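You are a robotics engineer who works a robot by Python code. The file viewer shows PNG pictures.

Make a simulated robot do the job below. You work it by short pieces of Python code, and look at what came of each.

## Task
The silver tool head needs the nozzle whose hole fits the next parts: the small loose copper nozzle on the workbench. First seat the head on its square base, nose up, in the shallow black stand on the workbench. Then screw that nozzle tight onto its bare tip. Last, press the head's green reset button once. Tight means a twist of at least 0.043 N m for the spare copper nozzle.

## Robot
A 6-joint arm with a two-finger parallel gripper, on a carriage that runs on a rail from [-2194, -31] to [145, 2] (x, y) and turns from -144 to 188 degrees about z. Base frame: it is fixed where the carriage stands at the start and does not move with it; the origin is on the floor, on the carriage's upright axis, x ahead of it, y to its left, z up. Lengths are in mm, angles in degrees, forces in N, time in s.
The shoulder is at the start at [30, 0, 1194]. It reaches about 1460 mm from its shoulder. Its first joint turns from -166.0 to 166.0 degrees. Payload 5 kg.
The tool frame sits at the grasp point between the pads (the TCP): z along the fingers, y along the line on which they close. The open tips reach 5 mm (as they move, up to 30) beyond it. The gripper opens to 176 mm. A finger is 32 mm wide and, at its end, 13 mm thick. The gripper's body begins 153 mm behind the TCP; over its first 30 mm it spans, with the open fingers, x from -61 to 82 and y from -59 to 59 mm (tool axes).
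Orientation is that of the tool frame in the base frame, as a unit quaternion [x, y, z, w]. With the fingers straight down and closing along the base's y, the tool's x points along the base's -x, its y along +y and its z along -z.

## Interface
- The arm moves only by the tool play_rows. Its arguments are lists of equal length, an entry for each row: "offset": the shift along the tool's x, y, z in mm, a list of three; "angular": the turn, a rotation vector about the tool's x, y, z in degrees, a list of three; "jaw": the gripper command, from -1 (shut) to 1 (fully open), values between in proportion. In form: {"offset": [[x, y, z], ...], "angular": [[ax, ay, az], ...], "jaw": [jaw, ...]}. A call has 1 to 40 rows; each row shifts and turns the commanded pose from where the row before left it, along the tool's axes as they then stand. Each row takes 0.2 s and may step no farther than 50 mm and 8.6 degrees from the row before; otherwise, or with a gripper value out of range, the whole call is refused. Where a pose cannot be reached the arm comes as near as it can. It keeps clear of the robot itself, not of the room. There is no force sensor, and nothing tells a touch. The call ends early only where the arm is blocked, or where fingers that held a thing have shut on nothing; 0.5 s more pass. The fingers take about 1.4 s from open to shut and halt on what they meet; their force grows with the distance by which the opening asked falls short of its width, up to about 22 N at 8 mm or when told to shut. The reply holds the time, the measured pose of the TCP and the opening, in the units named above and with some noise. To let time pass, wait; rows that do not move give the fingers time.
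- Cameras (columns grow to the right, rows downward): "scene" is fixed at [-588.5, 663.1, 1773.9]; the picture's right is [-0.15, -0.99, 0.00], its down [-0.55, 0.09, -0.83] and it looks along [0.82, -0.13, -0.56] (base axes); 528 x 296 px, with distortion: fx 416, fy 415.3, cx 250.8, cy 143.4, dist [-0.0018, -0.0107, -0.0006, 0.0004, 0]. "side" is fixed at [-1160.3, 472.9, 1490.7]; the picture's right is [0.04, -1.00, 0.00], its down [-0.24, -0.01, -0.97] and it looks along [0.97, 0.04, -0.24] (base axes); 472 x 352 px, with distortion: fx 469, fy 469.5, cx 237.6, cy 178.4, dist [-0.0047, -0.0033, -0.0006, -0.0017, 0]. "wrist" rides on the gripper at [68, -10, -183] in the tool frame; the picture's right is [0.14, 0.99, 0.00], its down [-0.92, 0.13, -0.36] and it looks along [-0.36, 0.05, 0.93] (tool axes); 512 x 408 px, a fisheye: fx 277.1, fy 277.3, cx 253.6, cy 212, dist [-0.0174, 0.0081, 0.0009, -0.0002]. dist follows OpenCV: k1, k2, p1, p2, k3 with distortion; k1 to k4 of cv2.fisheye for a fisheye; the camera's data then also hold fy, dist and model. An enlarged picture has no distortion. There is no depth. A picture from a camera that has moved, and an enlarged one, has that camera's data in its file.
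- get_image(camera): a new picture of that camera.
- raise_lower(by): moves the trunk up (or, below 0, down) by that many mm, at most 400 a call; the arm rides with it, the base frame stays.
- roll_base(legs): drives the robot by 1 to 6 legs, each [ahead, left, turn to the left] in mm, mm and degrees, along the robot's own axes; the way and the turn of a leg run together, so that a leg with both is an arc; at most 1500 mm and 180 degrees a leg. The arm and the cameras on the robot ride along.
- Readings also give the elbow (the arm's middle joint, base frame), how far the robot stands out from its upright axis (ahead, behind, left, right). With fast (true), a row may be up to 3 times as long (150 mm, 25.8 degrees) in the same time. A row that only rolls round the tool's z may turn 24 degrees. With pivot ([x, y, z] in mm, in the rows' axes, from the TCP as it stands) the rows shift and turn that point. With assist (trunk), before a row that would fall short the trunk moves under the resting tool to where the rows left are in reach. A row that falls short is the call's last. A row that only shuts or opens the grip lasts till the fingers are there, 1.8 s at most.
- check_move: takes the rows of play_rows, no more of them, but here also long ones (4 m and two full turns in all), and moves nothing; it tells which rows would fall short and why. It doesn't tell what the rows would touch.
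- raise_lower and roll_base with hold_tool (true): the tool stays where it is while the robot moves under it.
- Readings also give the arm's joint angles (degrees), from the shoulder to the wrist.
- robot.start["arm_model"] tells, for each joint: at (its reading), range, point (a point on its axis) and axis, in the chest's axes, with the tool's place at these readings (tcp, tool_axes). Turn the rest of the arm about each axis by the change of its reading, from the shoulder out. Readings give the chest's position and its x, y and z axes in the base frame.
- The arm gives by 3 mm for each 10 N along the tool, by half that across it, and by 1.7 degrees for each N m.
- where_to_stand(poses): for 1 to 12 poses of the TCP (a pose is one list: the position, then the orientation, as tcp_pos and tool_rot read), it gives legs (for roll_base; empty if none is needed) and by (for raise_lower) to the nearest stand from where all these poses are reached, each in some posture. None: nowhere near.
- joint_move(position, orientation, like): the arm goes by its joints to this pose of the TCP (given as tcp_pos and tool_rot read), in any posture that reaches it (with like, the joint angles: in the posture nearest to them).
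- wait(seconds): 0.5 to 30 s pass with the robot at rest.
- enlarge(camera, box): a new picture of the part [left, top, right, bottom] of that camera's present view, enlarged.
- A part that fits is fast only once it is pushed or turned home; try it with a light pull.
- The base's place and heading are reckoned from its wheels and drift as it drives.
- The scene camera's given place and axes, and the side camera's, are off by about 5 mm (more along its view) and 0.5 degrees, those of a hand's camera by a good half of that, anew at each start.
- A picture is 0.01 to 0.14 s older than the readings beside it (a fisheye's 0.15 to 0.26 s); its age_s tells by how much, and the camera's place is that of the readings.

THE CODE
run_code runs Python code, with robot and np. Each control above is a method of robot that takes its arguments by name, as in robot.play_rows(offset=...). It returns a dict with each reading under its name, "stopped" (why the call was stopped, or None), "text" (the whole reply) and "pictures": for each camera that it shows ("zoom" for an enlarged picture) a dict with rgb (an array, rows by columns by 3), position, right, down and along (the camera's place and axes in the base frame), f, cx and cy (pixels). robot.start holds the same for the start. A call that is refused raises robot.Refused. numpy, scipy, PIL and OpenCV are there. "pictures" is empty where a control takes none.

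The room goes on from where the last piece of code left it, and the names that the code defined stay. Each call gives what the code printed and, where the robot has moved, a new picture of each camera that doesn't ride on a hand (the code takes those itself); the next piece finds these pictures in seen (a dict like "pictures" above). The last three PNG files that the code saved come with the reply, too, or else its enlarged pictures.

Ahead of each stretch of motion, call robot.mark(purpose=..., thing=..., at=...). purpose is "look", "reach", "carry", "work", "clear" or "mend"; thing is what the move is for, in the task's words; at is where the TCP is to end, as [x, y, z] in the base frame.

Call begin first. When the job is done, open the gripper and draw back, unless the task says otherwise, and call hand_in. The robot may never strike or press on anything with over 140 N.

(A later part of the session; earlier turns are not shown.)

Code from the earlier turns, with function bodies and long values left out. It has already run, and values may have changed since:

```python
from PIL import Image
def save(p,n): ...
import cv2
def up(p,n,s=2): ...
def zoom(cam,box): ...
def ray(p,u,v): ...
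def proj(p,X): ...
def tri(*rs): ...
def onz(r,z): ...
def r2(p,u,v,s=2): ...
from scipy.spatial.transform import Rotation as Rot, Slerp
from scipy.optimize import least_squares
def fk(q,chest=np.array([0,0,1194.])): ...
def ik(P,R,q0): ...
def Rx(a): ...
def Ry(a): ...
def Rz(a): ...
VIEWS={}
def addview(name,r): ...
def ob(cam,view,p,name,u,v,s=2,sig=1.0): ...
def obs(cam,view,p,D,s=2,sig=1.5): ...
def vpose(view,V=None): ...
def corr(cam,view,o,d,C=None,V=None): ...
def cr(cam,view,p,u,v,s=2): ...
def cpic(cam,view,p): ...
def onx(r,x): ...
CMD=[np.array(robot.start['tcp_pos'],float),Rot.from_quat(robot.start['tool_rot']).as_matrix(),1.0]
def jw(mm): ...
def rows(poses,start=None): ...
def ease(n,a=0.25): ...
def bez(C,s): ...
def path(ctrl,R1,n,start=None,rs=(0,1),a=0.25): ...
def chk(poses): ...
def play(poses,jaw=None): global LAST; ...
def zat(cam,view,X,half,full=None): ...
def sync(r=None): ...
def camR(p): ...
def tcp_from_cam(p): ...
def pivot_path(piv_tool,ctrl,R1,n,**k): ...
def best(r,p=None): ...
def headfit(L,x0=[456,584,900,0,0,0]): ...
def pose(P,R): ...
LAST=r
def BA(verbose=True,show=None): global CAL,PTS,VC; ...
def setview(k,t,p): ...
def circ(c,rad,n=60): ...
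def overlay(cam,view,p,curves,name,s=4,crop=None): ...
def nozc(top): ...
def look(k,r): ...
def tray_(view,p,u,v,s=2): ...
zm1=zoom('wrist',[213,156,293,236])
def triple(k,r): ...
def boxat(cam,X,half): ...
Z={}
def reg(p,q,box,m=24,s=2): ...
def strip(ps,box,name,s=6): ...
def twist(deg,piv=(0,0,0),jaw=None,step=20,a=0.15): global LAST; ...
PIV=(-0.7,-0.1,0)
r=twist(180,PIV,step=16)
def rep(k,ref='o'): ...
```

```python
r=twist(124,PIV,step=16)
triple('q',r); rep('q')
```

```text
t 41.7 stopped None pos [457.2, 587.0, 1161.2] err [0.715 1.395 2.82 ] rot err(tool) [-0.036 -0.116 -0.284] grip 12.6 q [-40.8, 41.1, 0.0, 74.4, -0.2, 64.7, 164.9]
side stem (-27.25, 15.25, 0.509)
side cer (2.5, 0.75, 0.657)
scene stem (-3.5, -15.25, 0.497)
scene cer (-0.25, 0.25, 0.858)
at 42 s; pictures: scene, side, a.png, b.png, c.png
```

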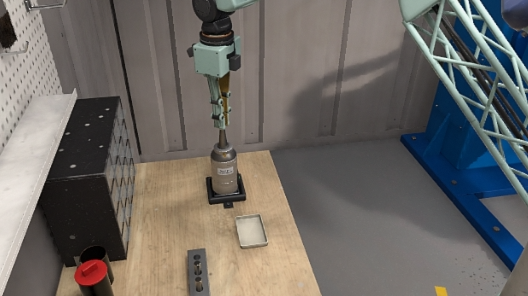

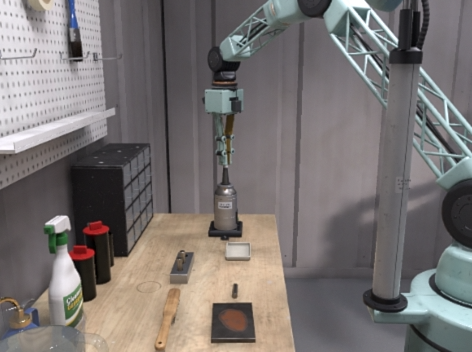

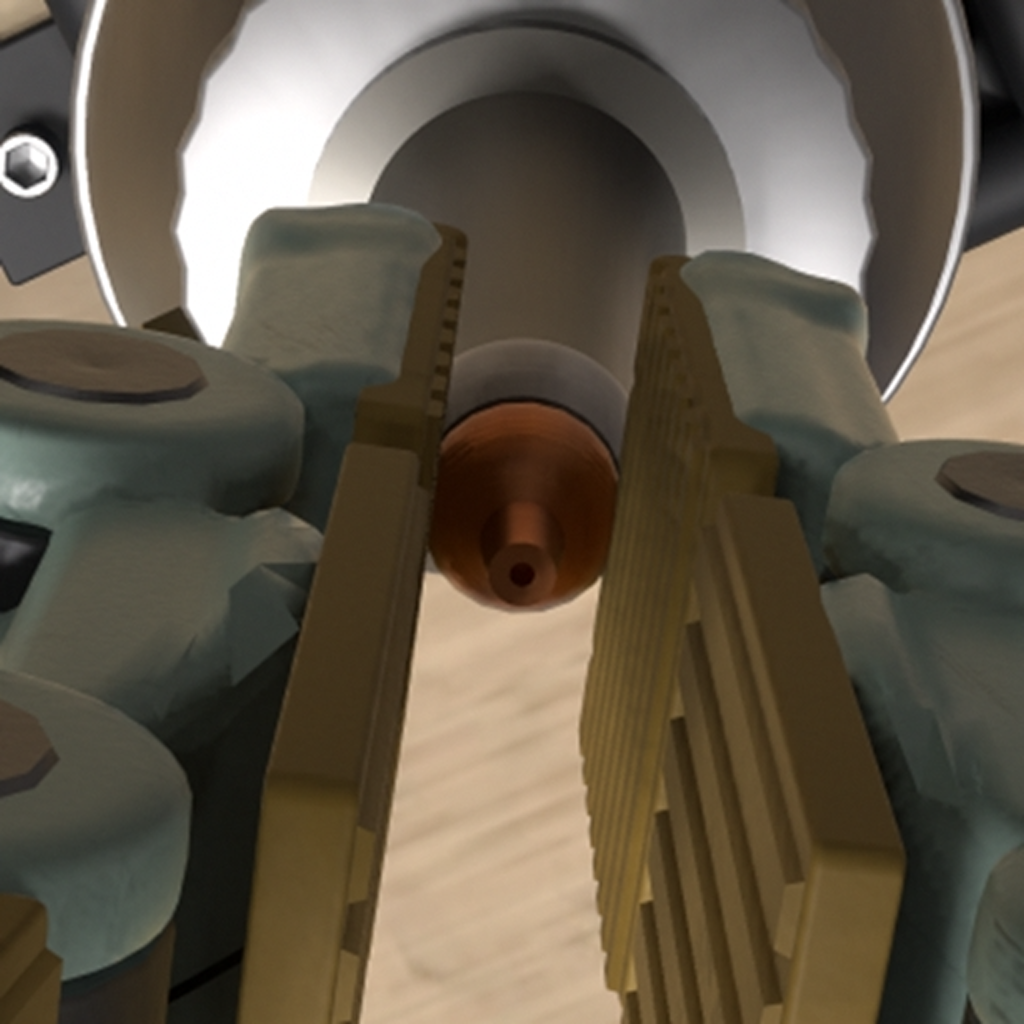

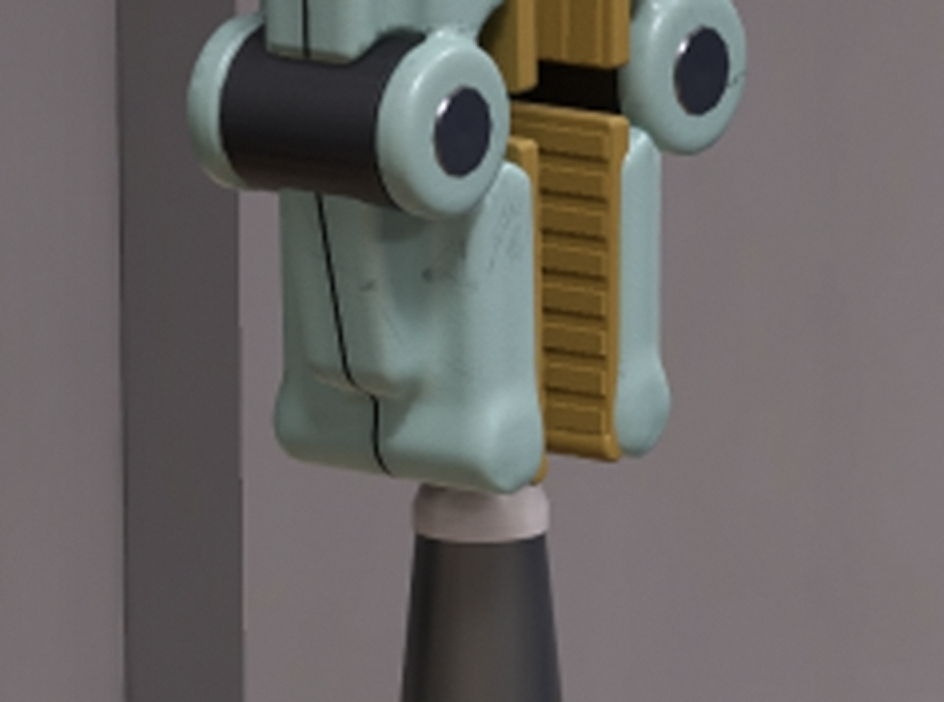

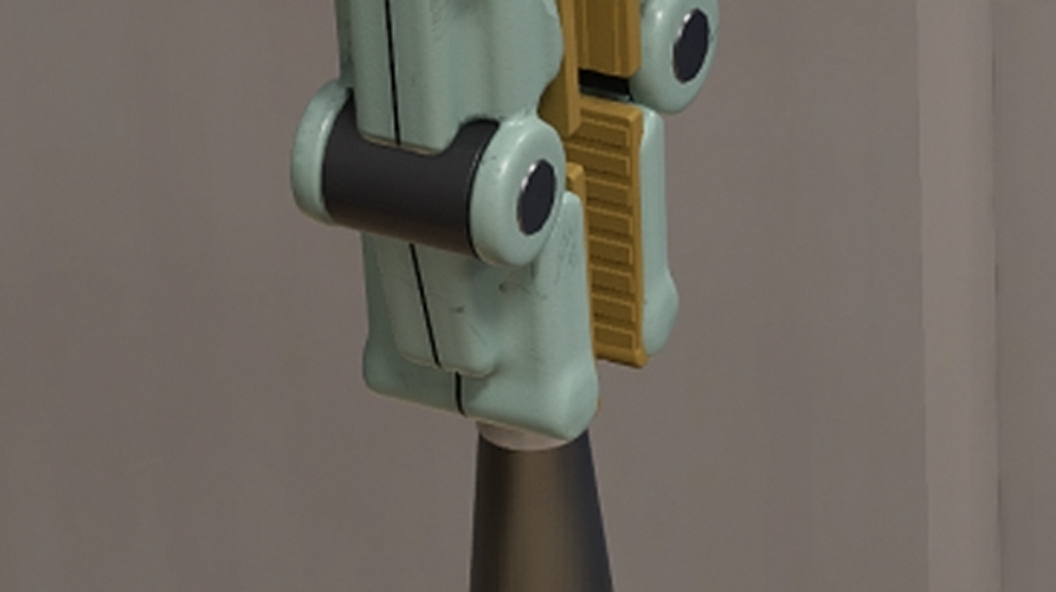

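```python
r=play(path([CMD[0]+[0,0,3.3]],CMD[1],2))
triple('r',r)
for n,box in dict(top=(484,538,560,606),nose=(400,70,660,150),cer=(470,325,600,375)).items(): print('wrist',n,reg(Z['q'][0],Z['r'][0],box))
for n,box in dict(cap=(420,70,510,190),cer=(400,520,560,570)).items(): print('side',n,reg(Z['q'][1],Z['r'][1],box,m=40))
```

```text
t 42.3 stopped None pos [457.5, 587.0, 1161.3] err [ 1.015  1.395 -0.38 ] rot err(tool) [-0.036 -0.116 -0.183] grip 12.6 q [-40.7, 41.0, 0.0, 74.4, -0.1, 64.6, 164.9]
wrist top (-0.25, 0.5, 0.947)
wrist nose (-5.0, 0.0, 0.997)
wrist cer (-1.0, 0.0, 0.981)
side cap (-1.5, -0.25, 0.996)
side cer (0.25, -0.75, 0.998)
at 42 s; pictures: scene, side, a.png, b.png, c.png
```

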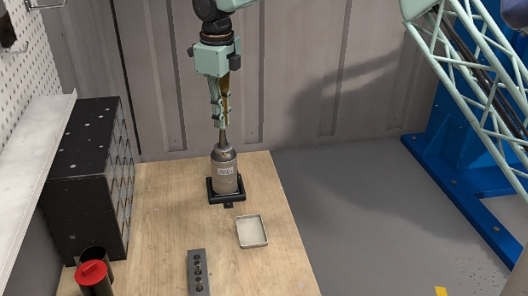

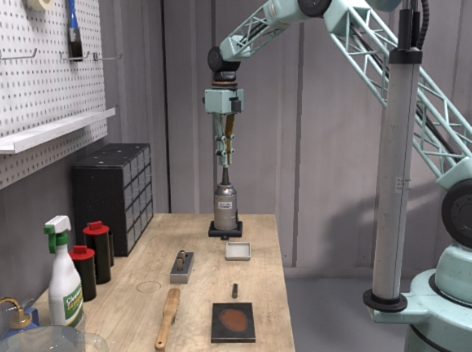

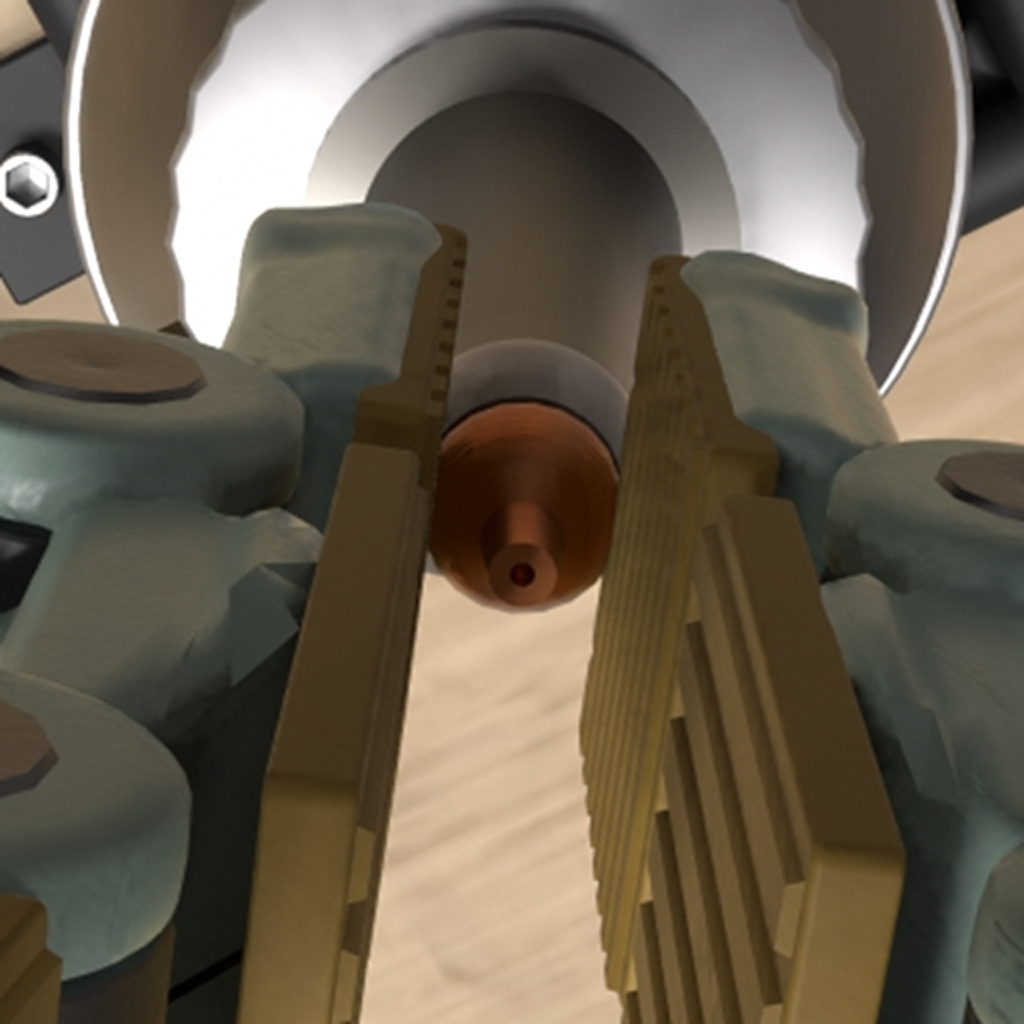

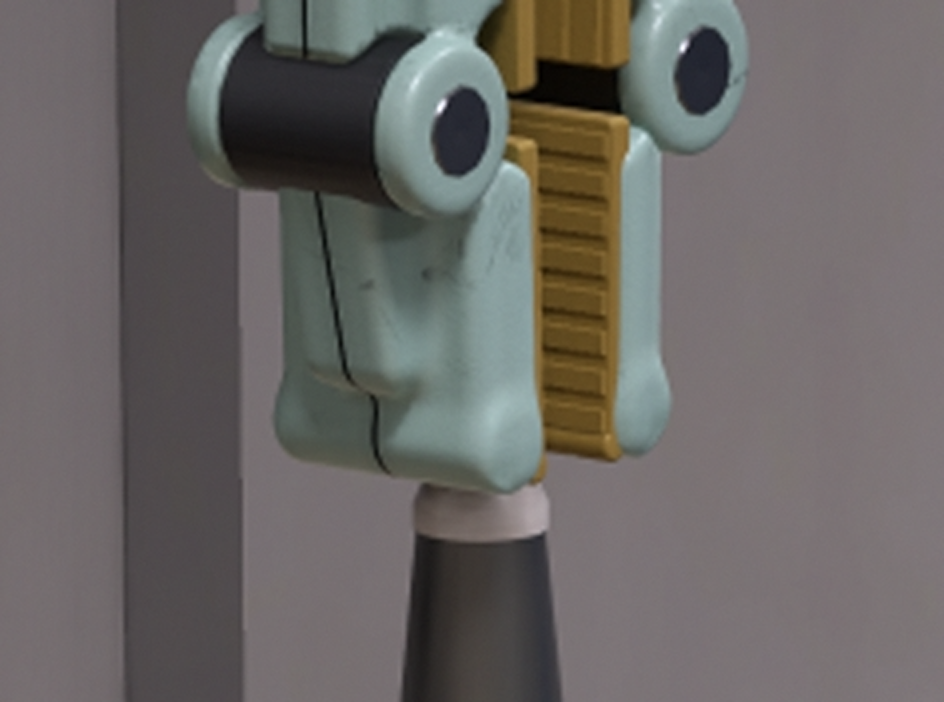

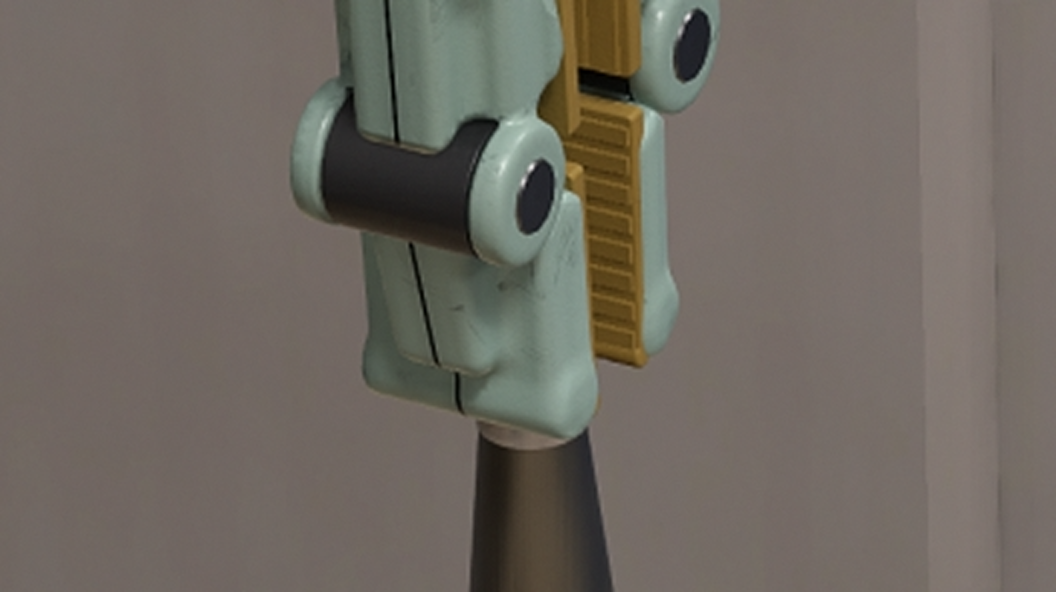

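```python
r=play([(CMD[0],CMD[1])],jw(22))
r=twist(-304,PIV,step=23,a=0.1)
triple('t',r); rep('t')
```

```text
t 43.0 stopped None pos [457.1, 585.2, 1163.0] err [ 0.615 -0.405  1.32 ] rot err(tool) [-0.036 -0.116 -0.183] grip 21.8 q [-40.7, 40.9, 0.0, 74.4, -0.1, 64.7, 164.8]
t 47.0 stopped None pos [458.0, 586.4, 1160.8] err [ 1.291  1.42  -0.879] rot err(tool) [-0.346 -0.15  -0.462] grip 21.8 q [-40.7, 41.1, 0.0, 74.2, -0.2, 64.8, -139.4]
side stem (-0.25, 6.75, 0.995)
side cer (1.0, 0.0, 0.976)
scene stem (0.0, 4.75, 0.993)
scene cer (0.0, -0.25, 0.991)
at 47 s; pictures: scene, side, a.png, b.png, c.png
```

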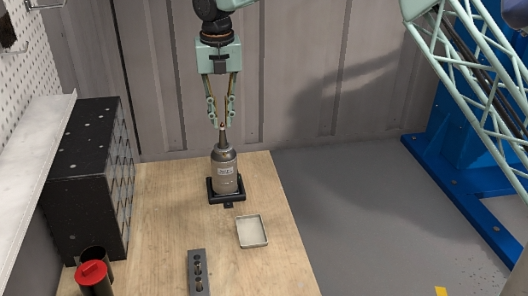

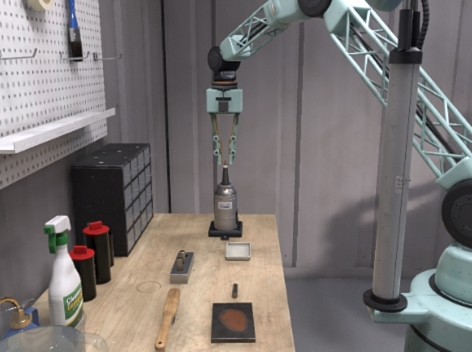

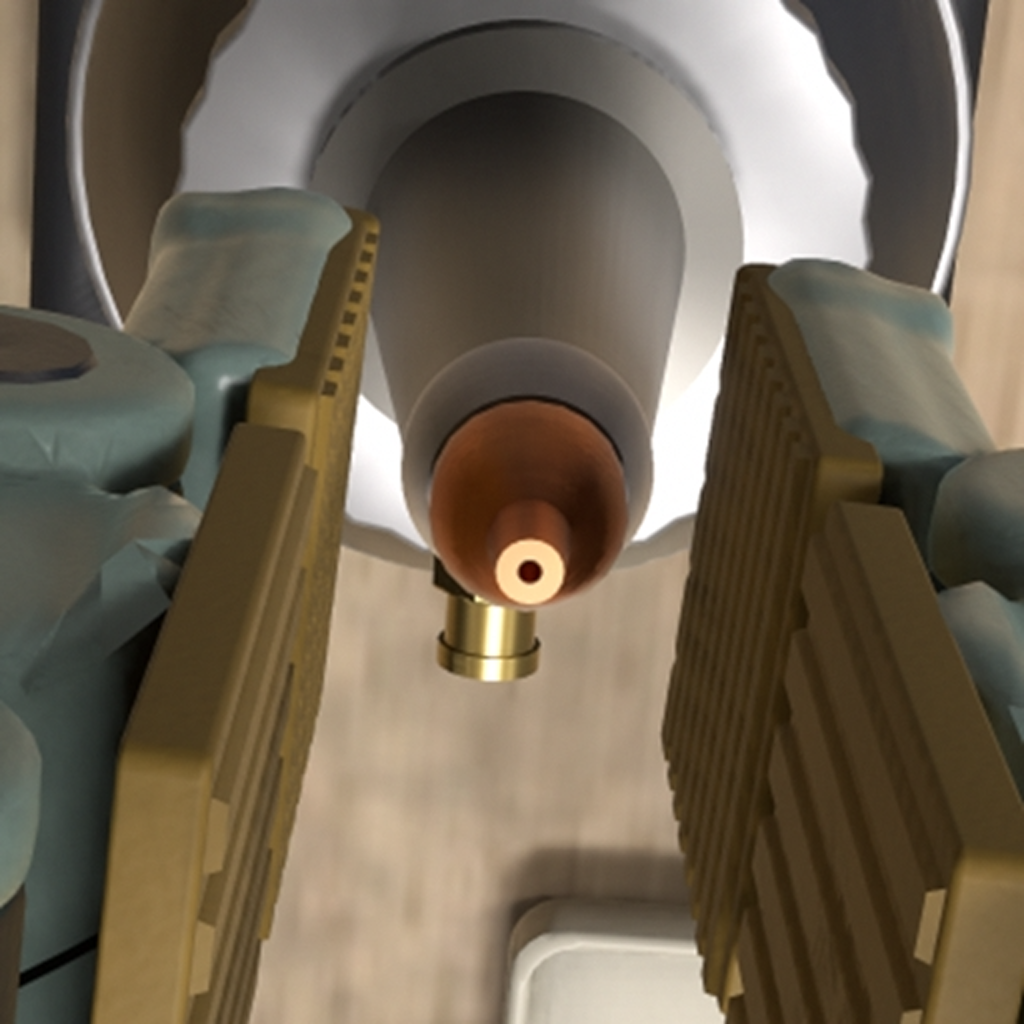

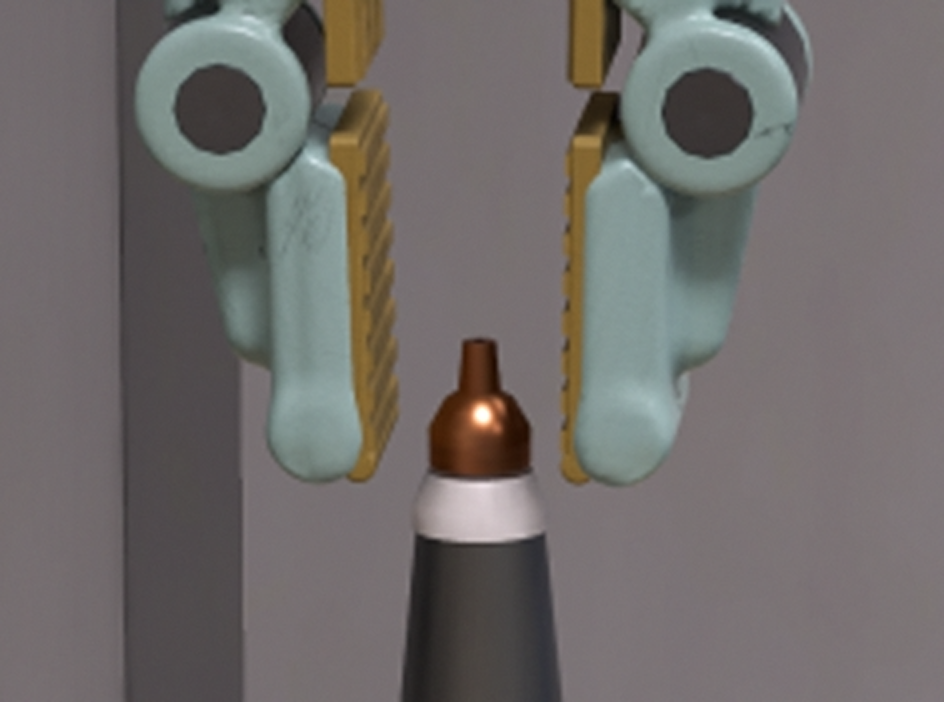

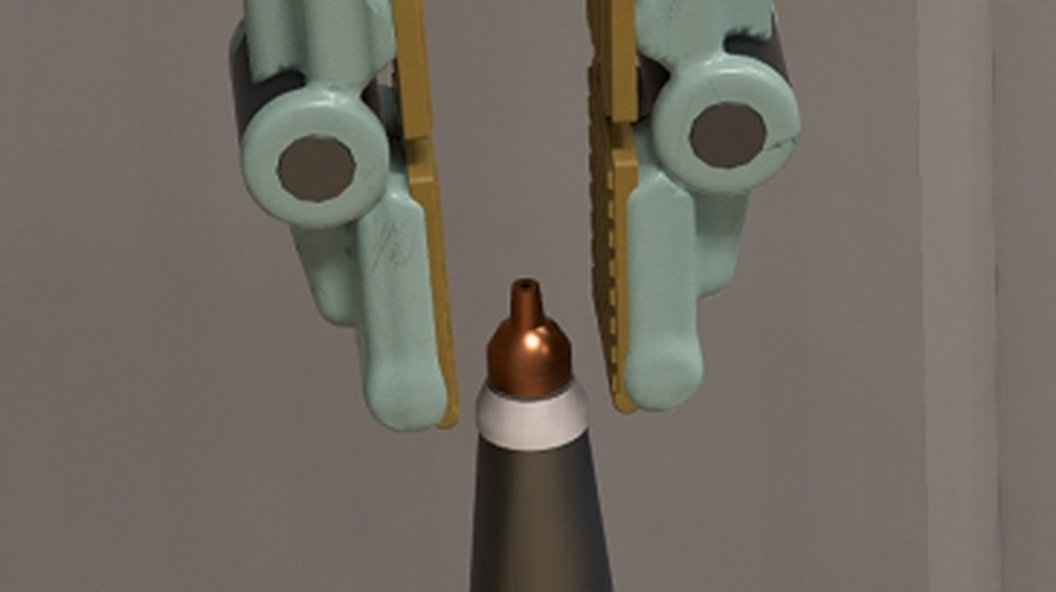

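```python
T=CMD[0]+[-0.6,-0.4,-0.8]
r=play([(T,CMD[1])]*3,[jw(20),jw(15.5),-1])
triple('u',r); rep('u')
r=twist(180,step=16)
triple('v',r); rep('v')
for k in 'uv': print(k,reg(Z['o'][0],Z[k][0],(484,538,560,606)))
strip([Z[k][1] for k in 'otuv'],(400,310,560,560),'a.png',s=4)
```

```text
t 48.3 stopped None pos [457.7, 583.4, 1158.8] err [ 1.591 -1.18  -2.079] rot err(tool) [-0.231 -0.15  -0.348] grip 11.7 q [-40.7, 41.0, 0.0, 74.4, -0.1, 64.6, -139.4]
side stem (0.0, 7.0, 0.997)
side cer (0.0, 0.0, 0.998)
scene stem (0.0, 4.75, 0.995)
scene cer (-0.25, -0.25, 0.999)
t 51.7 stopped None pos [456.8, 585.1, 1159.6] err [ 0.691  0.52  -1.279] rot err(tool) [ 0.231 -0.08   0.111] grip 11.7 q [-40.7, 40.9, 0.0, 74.8, -0.1, 64.3, 41.1]
side stem (1.75, 3.75, 0.988)
side cer (1.0, -8.0, 0.989)
scene stem (-1.25, -3.25, 0.986)
scene cer (-1.5, -10.75, 0.974)
u (-0.75, 14.25, 0.997)
v (3.5, -6.5, 0.246)
at 52 s; pictures: scene, side, b.png, c.png, a.png
```

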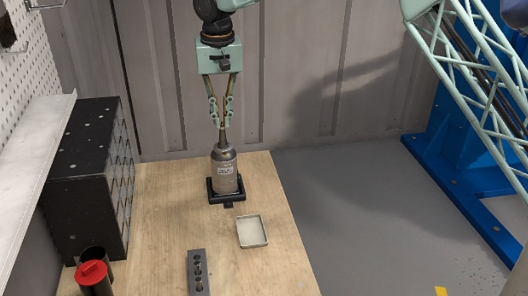

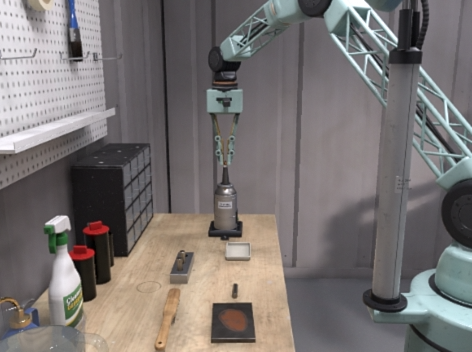

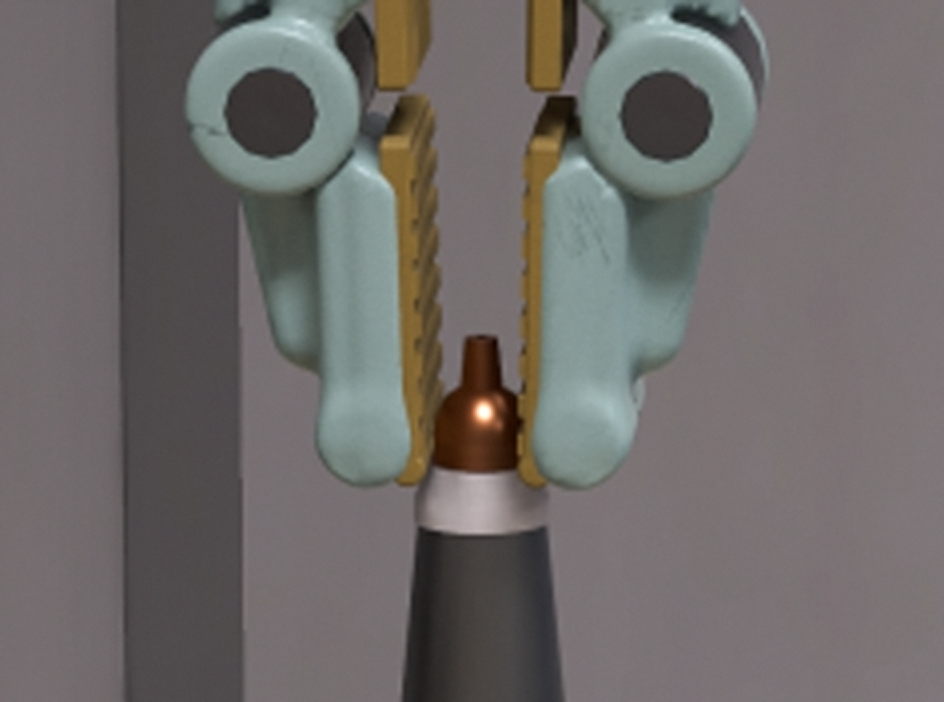

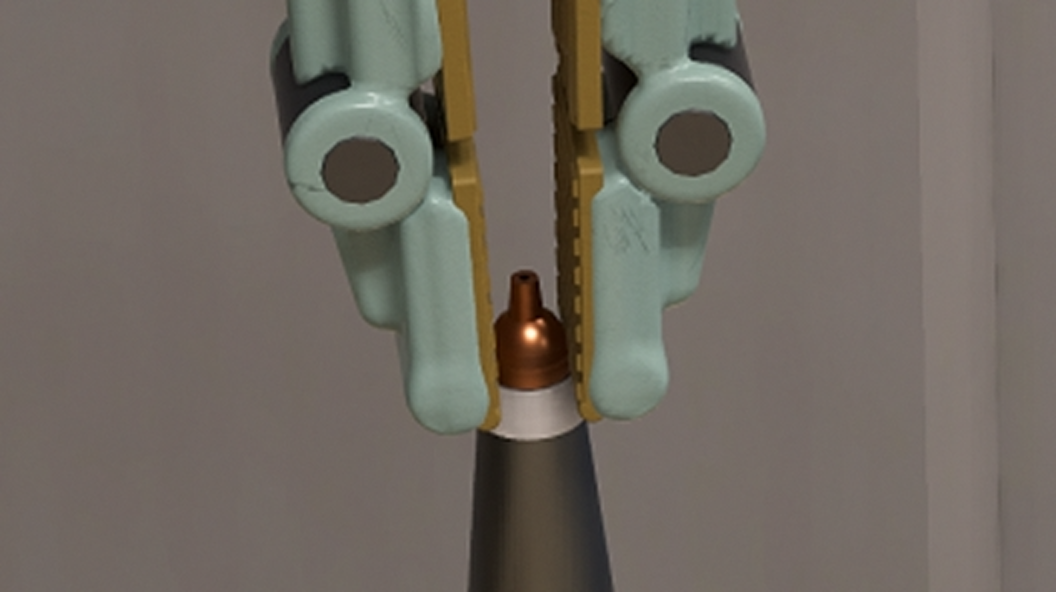

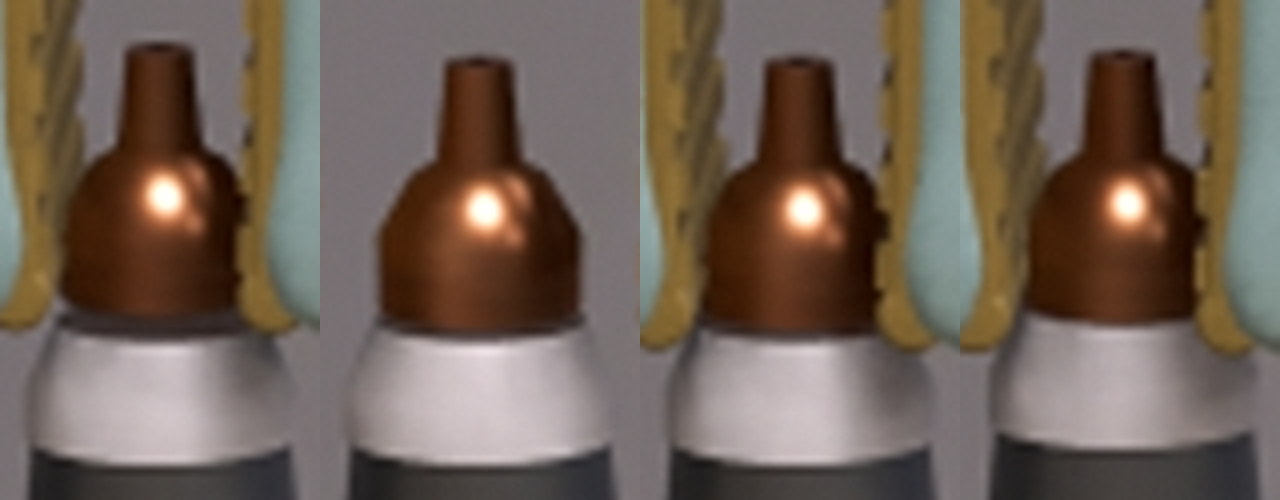

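```python
strip([Z[k][0] for k in 'ouv'],(400,320,660,700),'a.png',s=4)
print(onz(tray_('m',zm1,521.5,588),13.3))
print(VIEWS['u'][0],VIEWS['v'][0],CMD[0])
```

```text
[-1.6 -0.  13.3]
[ 457.353  585.843 1160.283] [ 455.779  586.323 1161.035] [ 456.109  584.58  1160.879]
at 52 s; pictures: a.png
```

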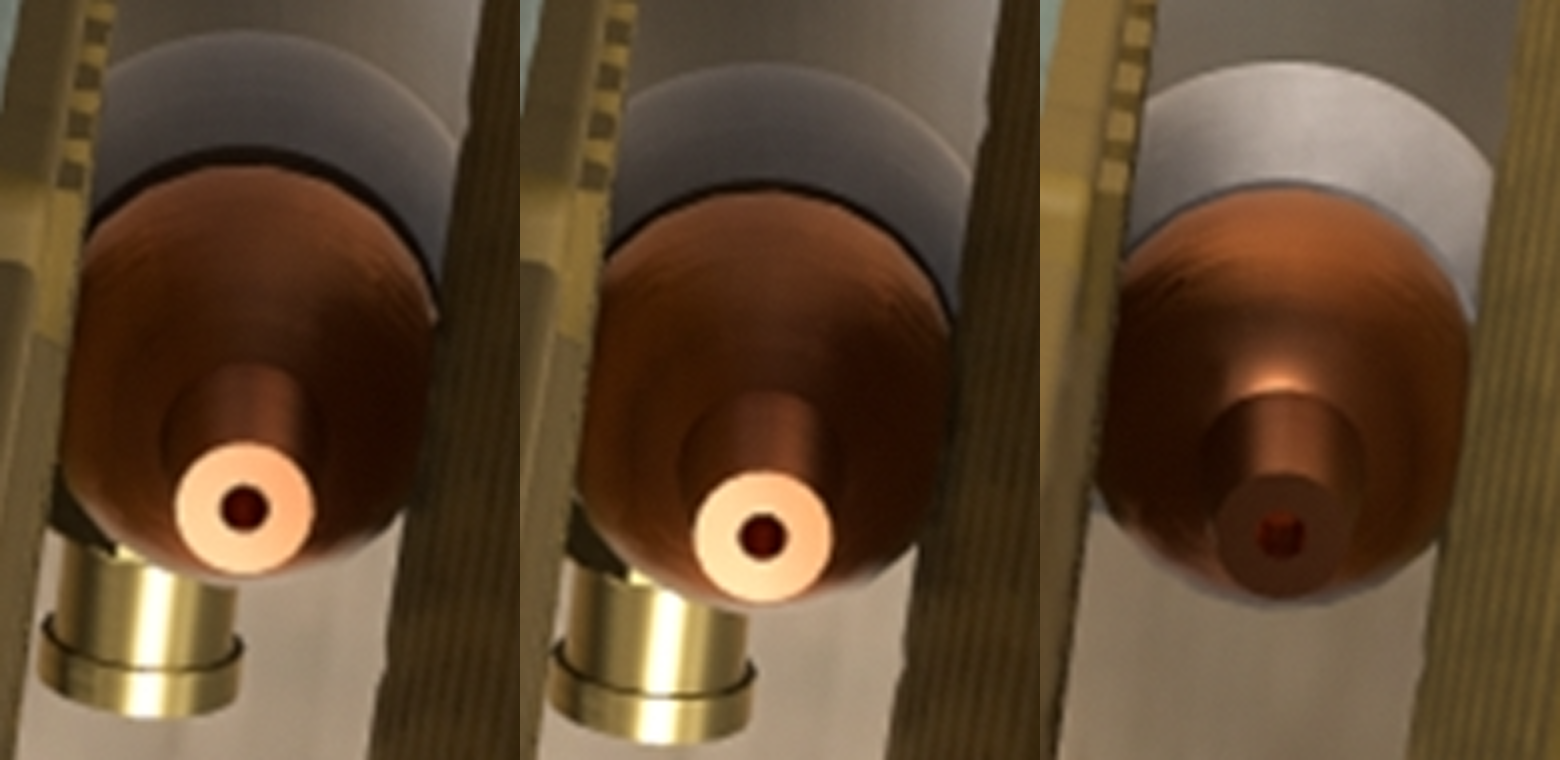

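```python
r=play(path([CMD[0]+[-2.4,0.1,-1.5]],CMD[1],2))
triple('w',r); rep('w')
PIV=(-1.5,0,0)
r=twist(80,PIV,step=12,a=0.25)
triple('x',r)
```

```text
t 52.3 stopped None pos [454.6, 584.9, 1158.8] err [ 0.891  0.22  -0.579] rot err(tool) [ 0.116 -0.194  0.11 ] grip 11.7 q [-40.8, 40.6, 0.0, 75.3, -0.1, 63.8, 41.3]
side stem (4.5, 10.25, 0.99)
side cer (3.5, -1.0, 0.985)
scene stem (4.25, 6.25, 0.989)
scene cer (3.5, -1.25, 0.967)
t 54.4 stopped None pos [456.0, 585.1, 1158.7] err [ 1.046 -1.052 -0.683] rot err(tool) [ 0.304 -0.169 -0.049] grip 12.6 q [-40.7, 41.0, 0.0, 74.5, 0.1, 64.7, 120.8]
at 54 s; pictures: scene, side, a.png, b.png, c.png
```

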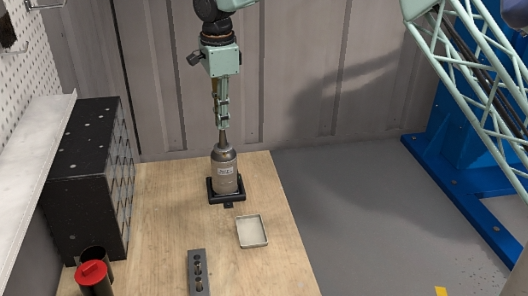

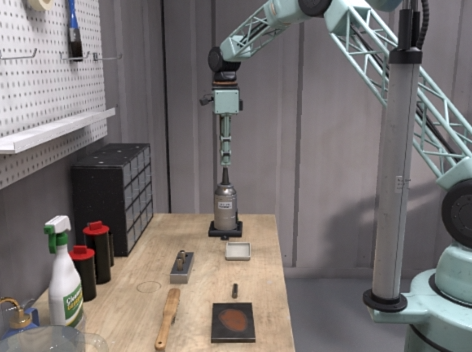

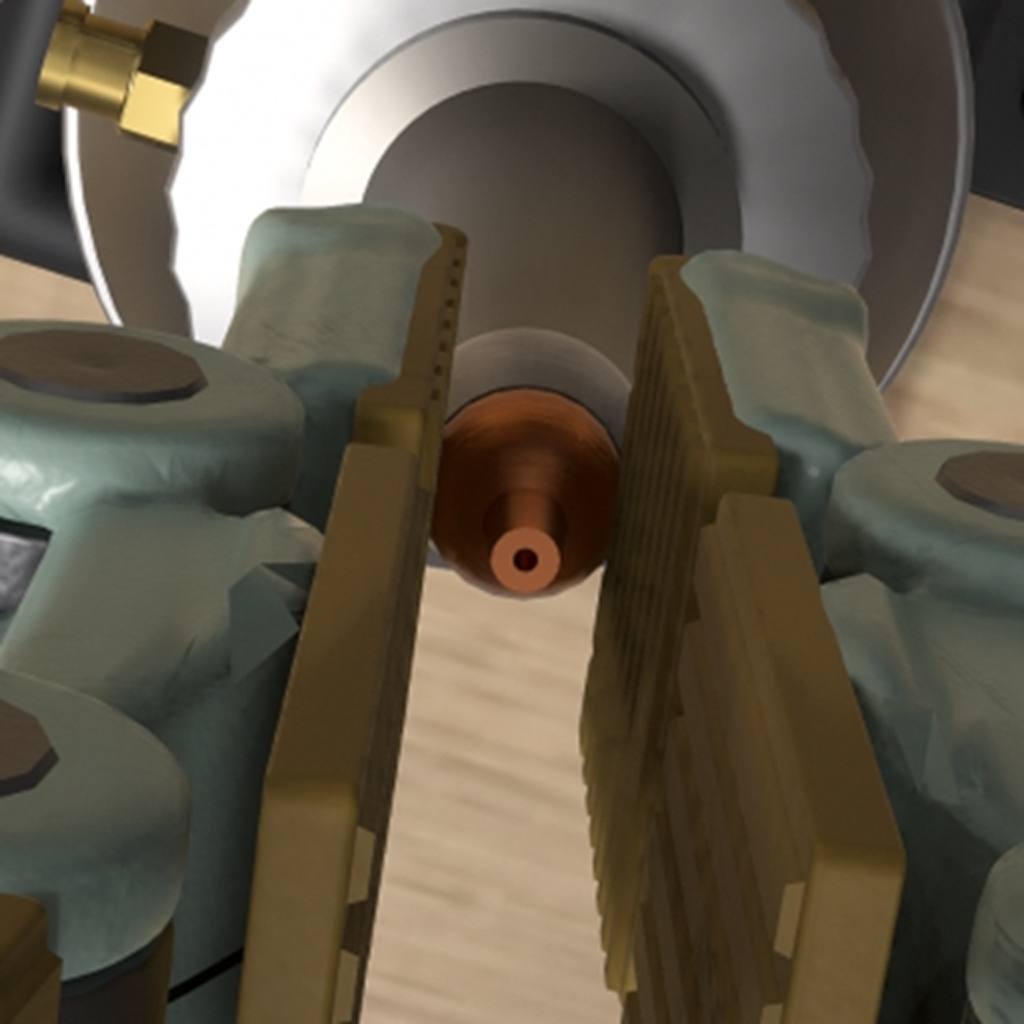

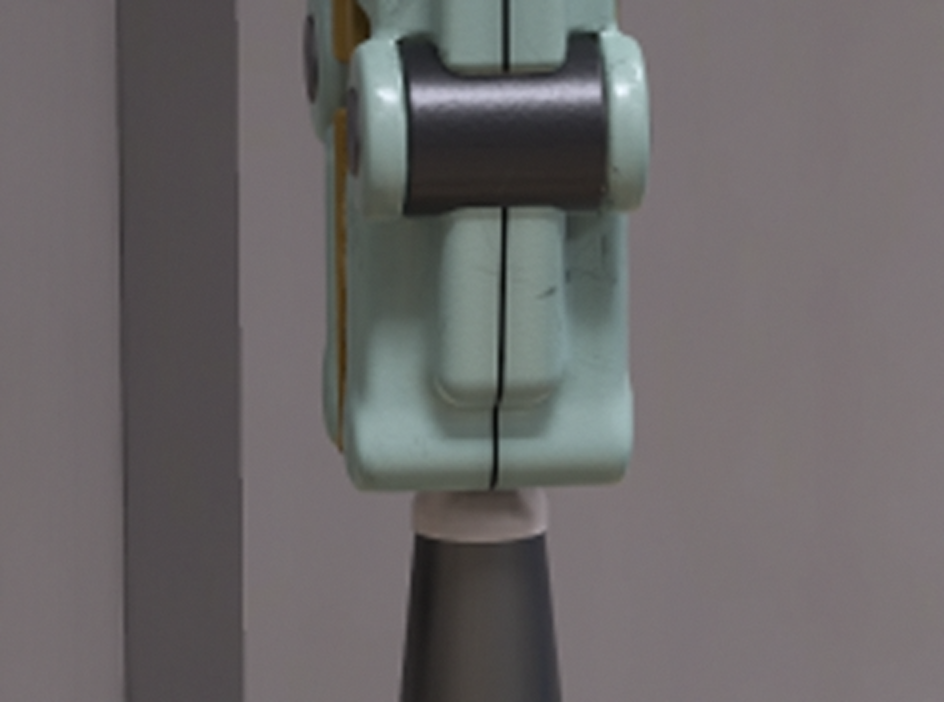

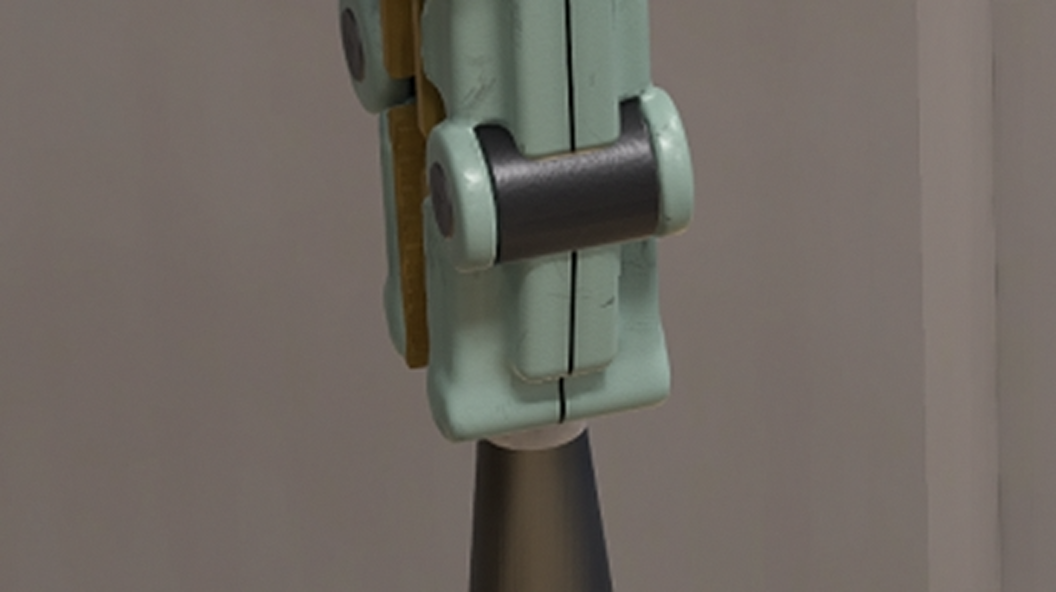

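```python
def avgzoom(cam,box,n=6):
    L=[zoom(cam,box) for _ in range(n)]; p=dict(L[0]); p['rgb']=np.mean([l['rgb'] for l in L],0).round().astype(np.uint8); return p
X0=avgzoom('wrist',[238,178,270,210])
r=twist(40,step=7,a=0.25)
triple('y',r)
X1=avgzoom('wrist',[238,178,270,210])
def enh(p):
    g=cv2.cvtColor(p['rgb'],cv2.COLOR_RGB2GRAY).astype(float); g=np.log(g+8); d=cv2.GaussianBlur(g,(0,0),1.2)-cv2.GaussianBlur(g,(0,0),7); return np.clip(128+d*1500,0,255).astype(np.uint8)
Image.fromarray(np.concatenate([np.concatenate([X0['rgb'],X1['rgb']],1),np.repeat(np.concatenate([enh(X0),enh(X1)],1)[...,None],3,2)],0)).save('b.png')
```

```text
t 56.7 stopped None pos [457.1, 586.5, 1159.8] err [2.146 0.348 0.417] rot err(tool) [-0.284 -0.133 -0.135] grip 12.1 q [-40.8, 41.0, 0.0, 74.5, 0.0, 64.4, 160.8]
at 57 s; pictures: scene, side, a.png, c.png, b.png
```

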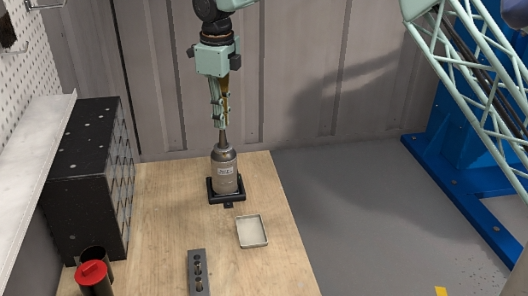

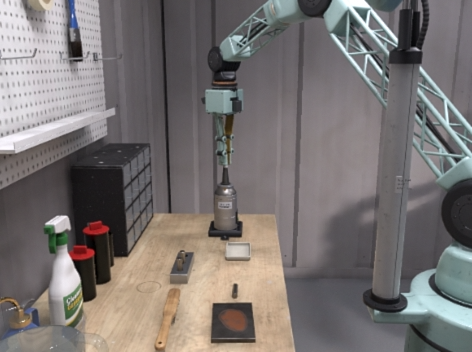

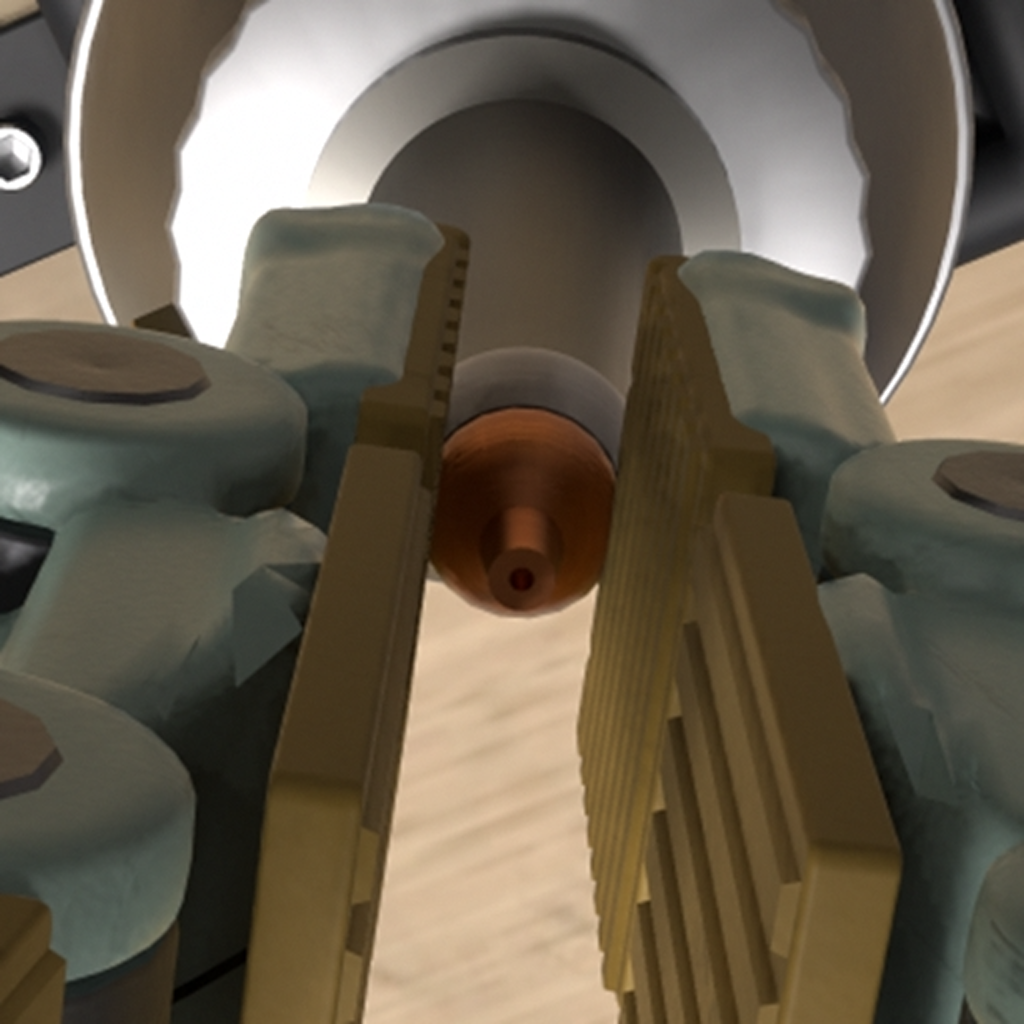

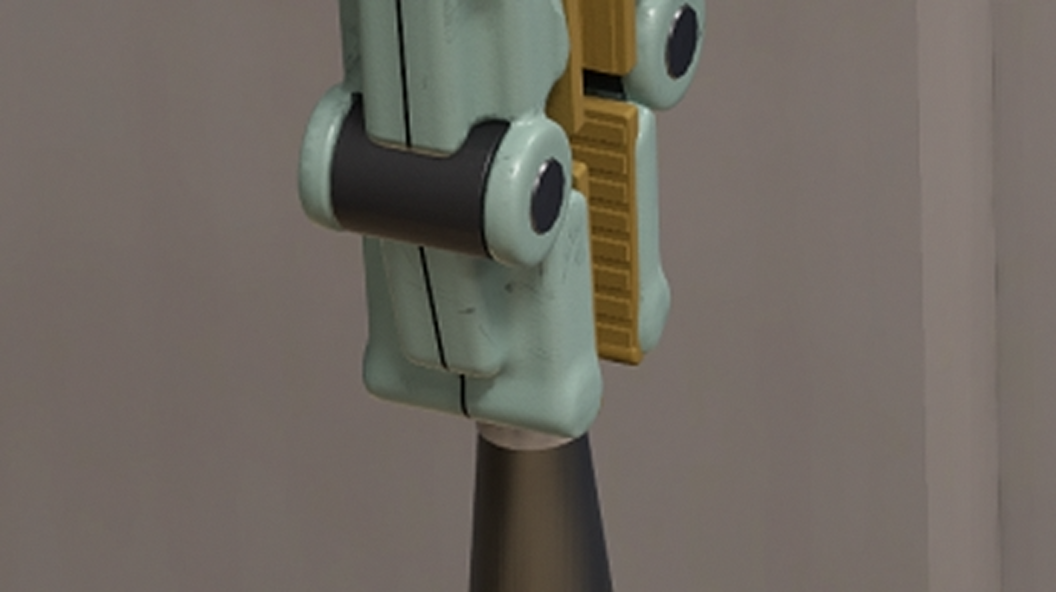

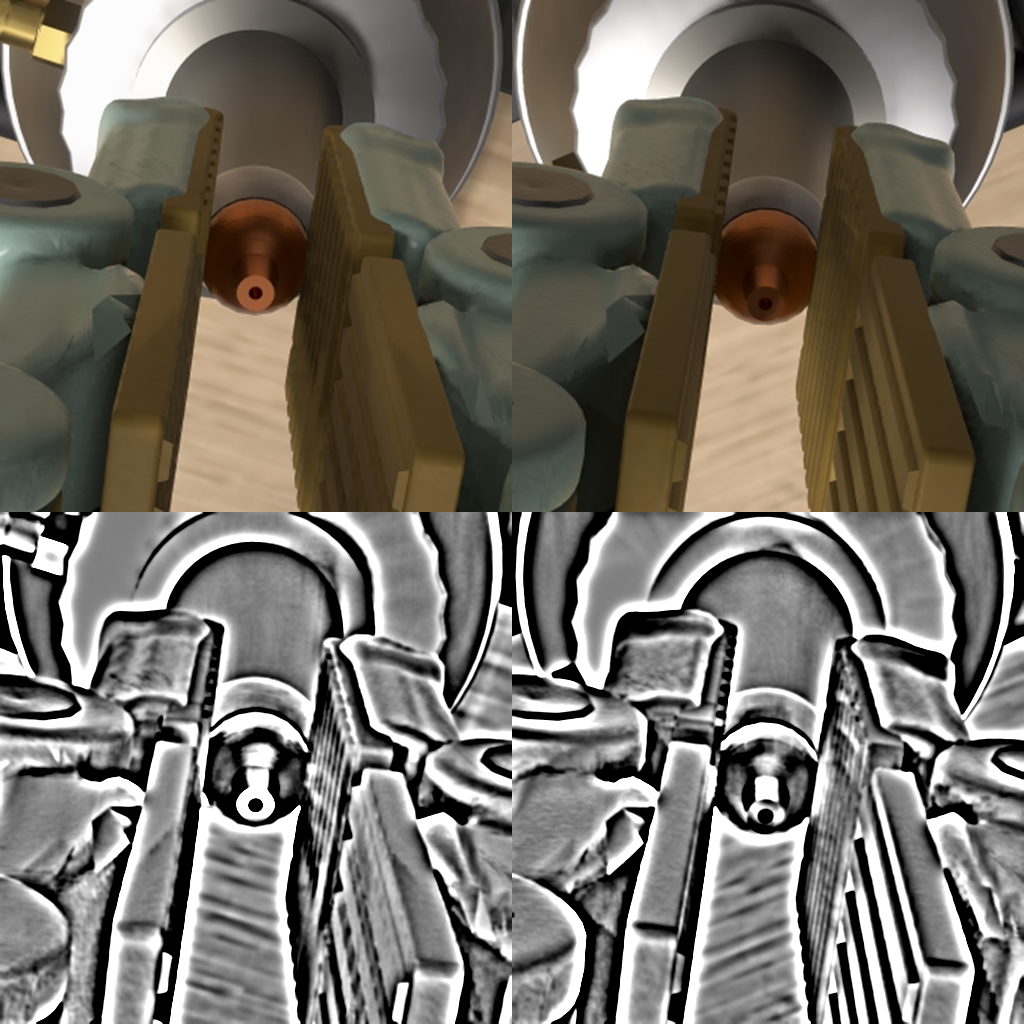

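```python
r=robot.wait(seconds=0.5); wy=look('y2',r); print(r['joint angles'],r['grip_width'])
TP=[[330,470,880],[330,720,880],[580,470,880],[580,720,880],[450,780,880],[240,620,880],[450,450,880],[600,590,880],[200,450,880]]
q=cpic('wrist','y2',wy); BX=[]
for X in TP:
    u,v=proj(q,X)[0]
    if 44<u<468 and 44<v<290: BX.append([int(u-43),int(v-43),int(u+43),int(v+43)])
print(BX)
Bf=[avgzoom('wrist',b,2) for b in BX]
robot.mark(purpose='clear',thing='small loose copper nozzle',at=[455,570,1205])
r=play([(CMD[0],CMD[1])]*2,jw(24))
triple('z',r)
Af=[avgzoom('wrist',b,2) for b in BX]
up(wy,'b.png')
t,R=vpose('y2'); rowsA=[];rowsb=[]
for pb_,pa_ in zip(Bf,Af):
    g0=cv2.cvtColor(pb_['rgb'],cv2.COLOR_RGB2GRAY); g1=cv2.cvtColor(pa_['rgb'],cv2.COLOR_RGB2GRAY)
    f=lambda g:np.clip(128+600*(np.log(cv2.GaussianBlur(g.astype(float),(0,0),1.2)+5)-np.log(cv2.GaussianBlur(g.astype(float),(0,0),10)+5)),0,255).astype(np.uint8)
    c=pb_['rgb'].astype(int); c2=pa_['rgb'].astype(int)
    wood=lambda c:(c[...,0]>c[...,2]+25)&(c[...,2]>70)&(c[...,0]>c[...,1]+8)
    mask=cv2.erode((wood(c)&wood(c2)).astype(np.uint8),np.ones((61,61)),borderValue=0)
    p0=cv2.goodFeaturesToTrack(f(g0),25,0.1,25,mask=mask,blockSize=15)
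    if p0 is None: continue
    p1,st,er=cv2.calcOpticalFlowPyrLK(f(g0),f(g1),p0,None,winSize=(45,45),maxLevel=2)
    qq=cpic('wrist','y2',pb_)
    for a,b,s_ in zip(p0[:,0],p1[:,0],st[:,0]):
        if s_: rowsA.append((qq,onz(ray(qq,*a),880),b-a))
def f(x):
    dR=Rot.from_rotvec(np.radians(x[3:])).as_matrix()
    return np.concatenate([proj(qq,t+R@dR.T@(R.T@(X-t)-x[:3]))[0]-proj(qq,X)[0]-d for qq,X,d in rowsA])
s=least_squares(f,np.zeros(6),loss='soft_l1',f_scale=.2); print(len(rowsA),'hand motion on release (mm, deg; tool axes)',s.x,np.median(abs(s.fun)))
```

```text
[-40.7, 41.0, 0.0, 74.5, 0.0, 64.4, 160.8] 12.1
[[171, 190, 257, 276], [112, 65, 198, 151], [299, 141, 385, 227], [250, 6, 336, 92], [162, 3, 248, 89], [94, 137, 180, 223], [236, 177, 322, 263], [289, 74, 375, 160], [119, 219, 205, 305]]
t 58.2 stopped None pos [455.3, 586.7, 1158.3] err [ 0.346  0.548 -1.083] rot err(tool) [-0.284 -0.133 -0.135] grip 23.6 q [-40.8, 41.0, 0.0, 74.7, 0.0, 64.3, 160.8]
184 hand motion on release (mm, deg; tool axes) [-0.395 -1.052  1.083 -0.004 -0.004 -0.004] 0.04451291209976205
at 58 s; pictures: scene, side, a.png, c.png, b.png
```

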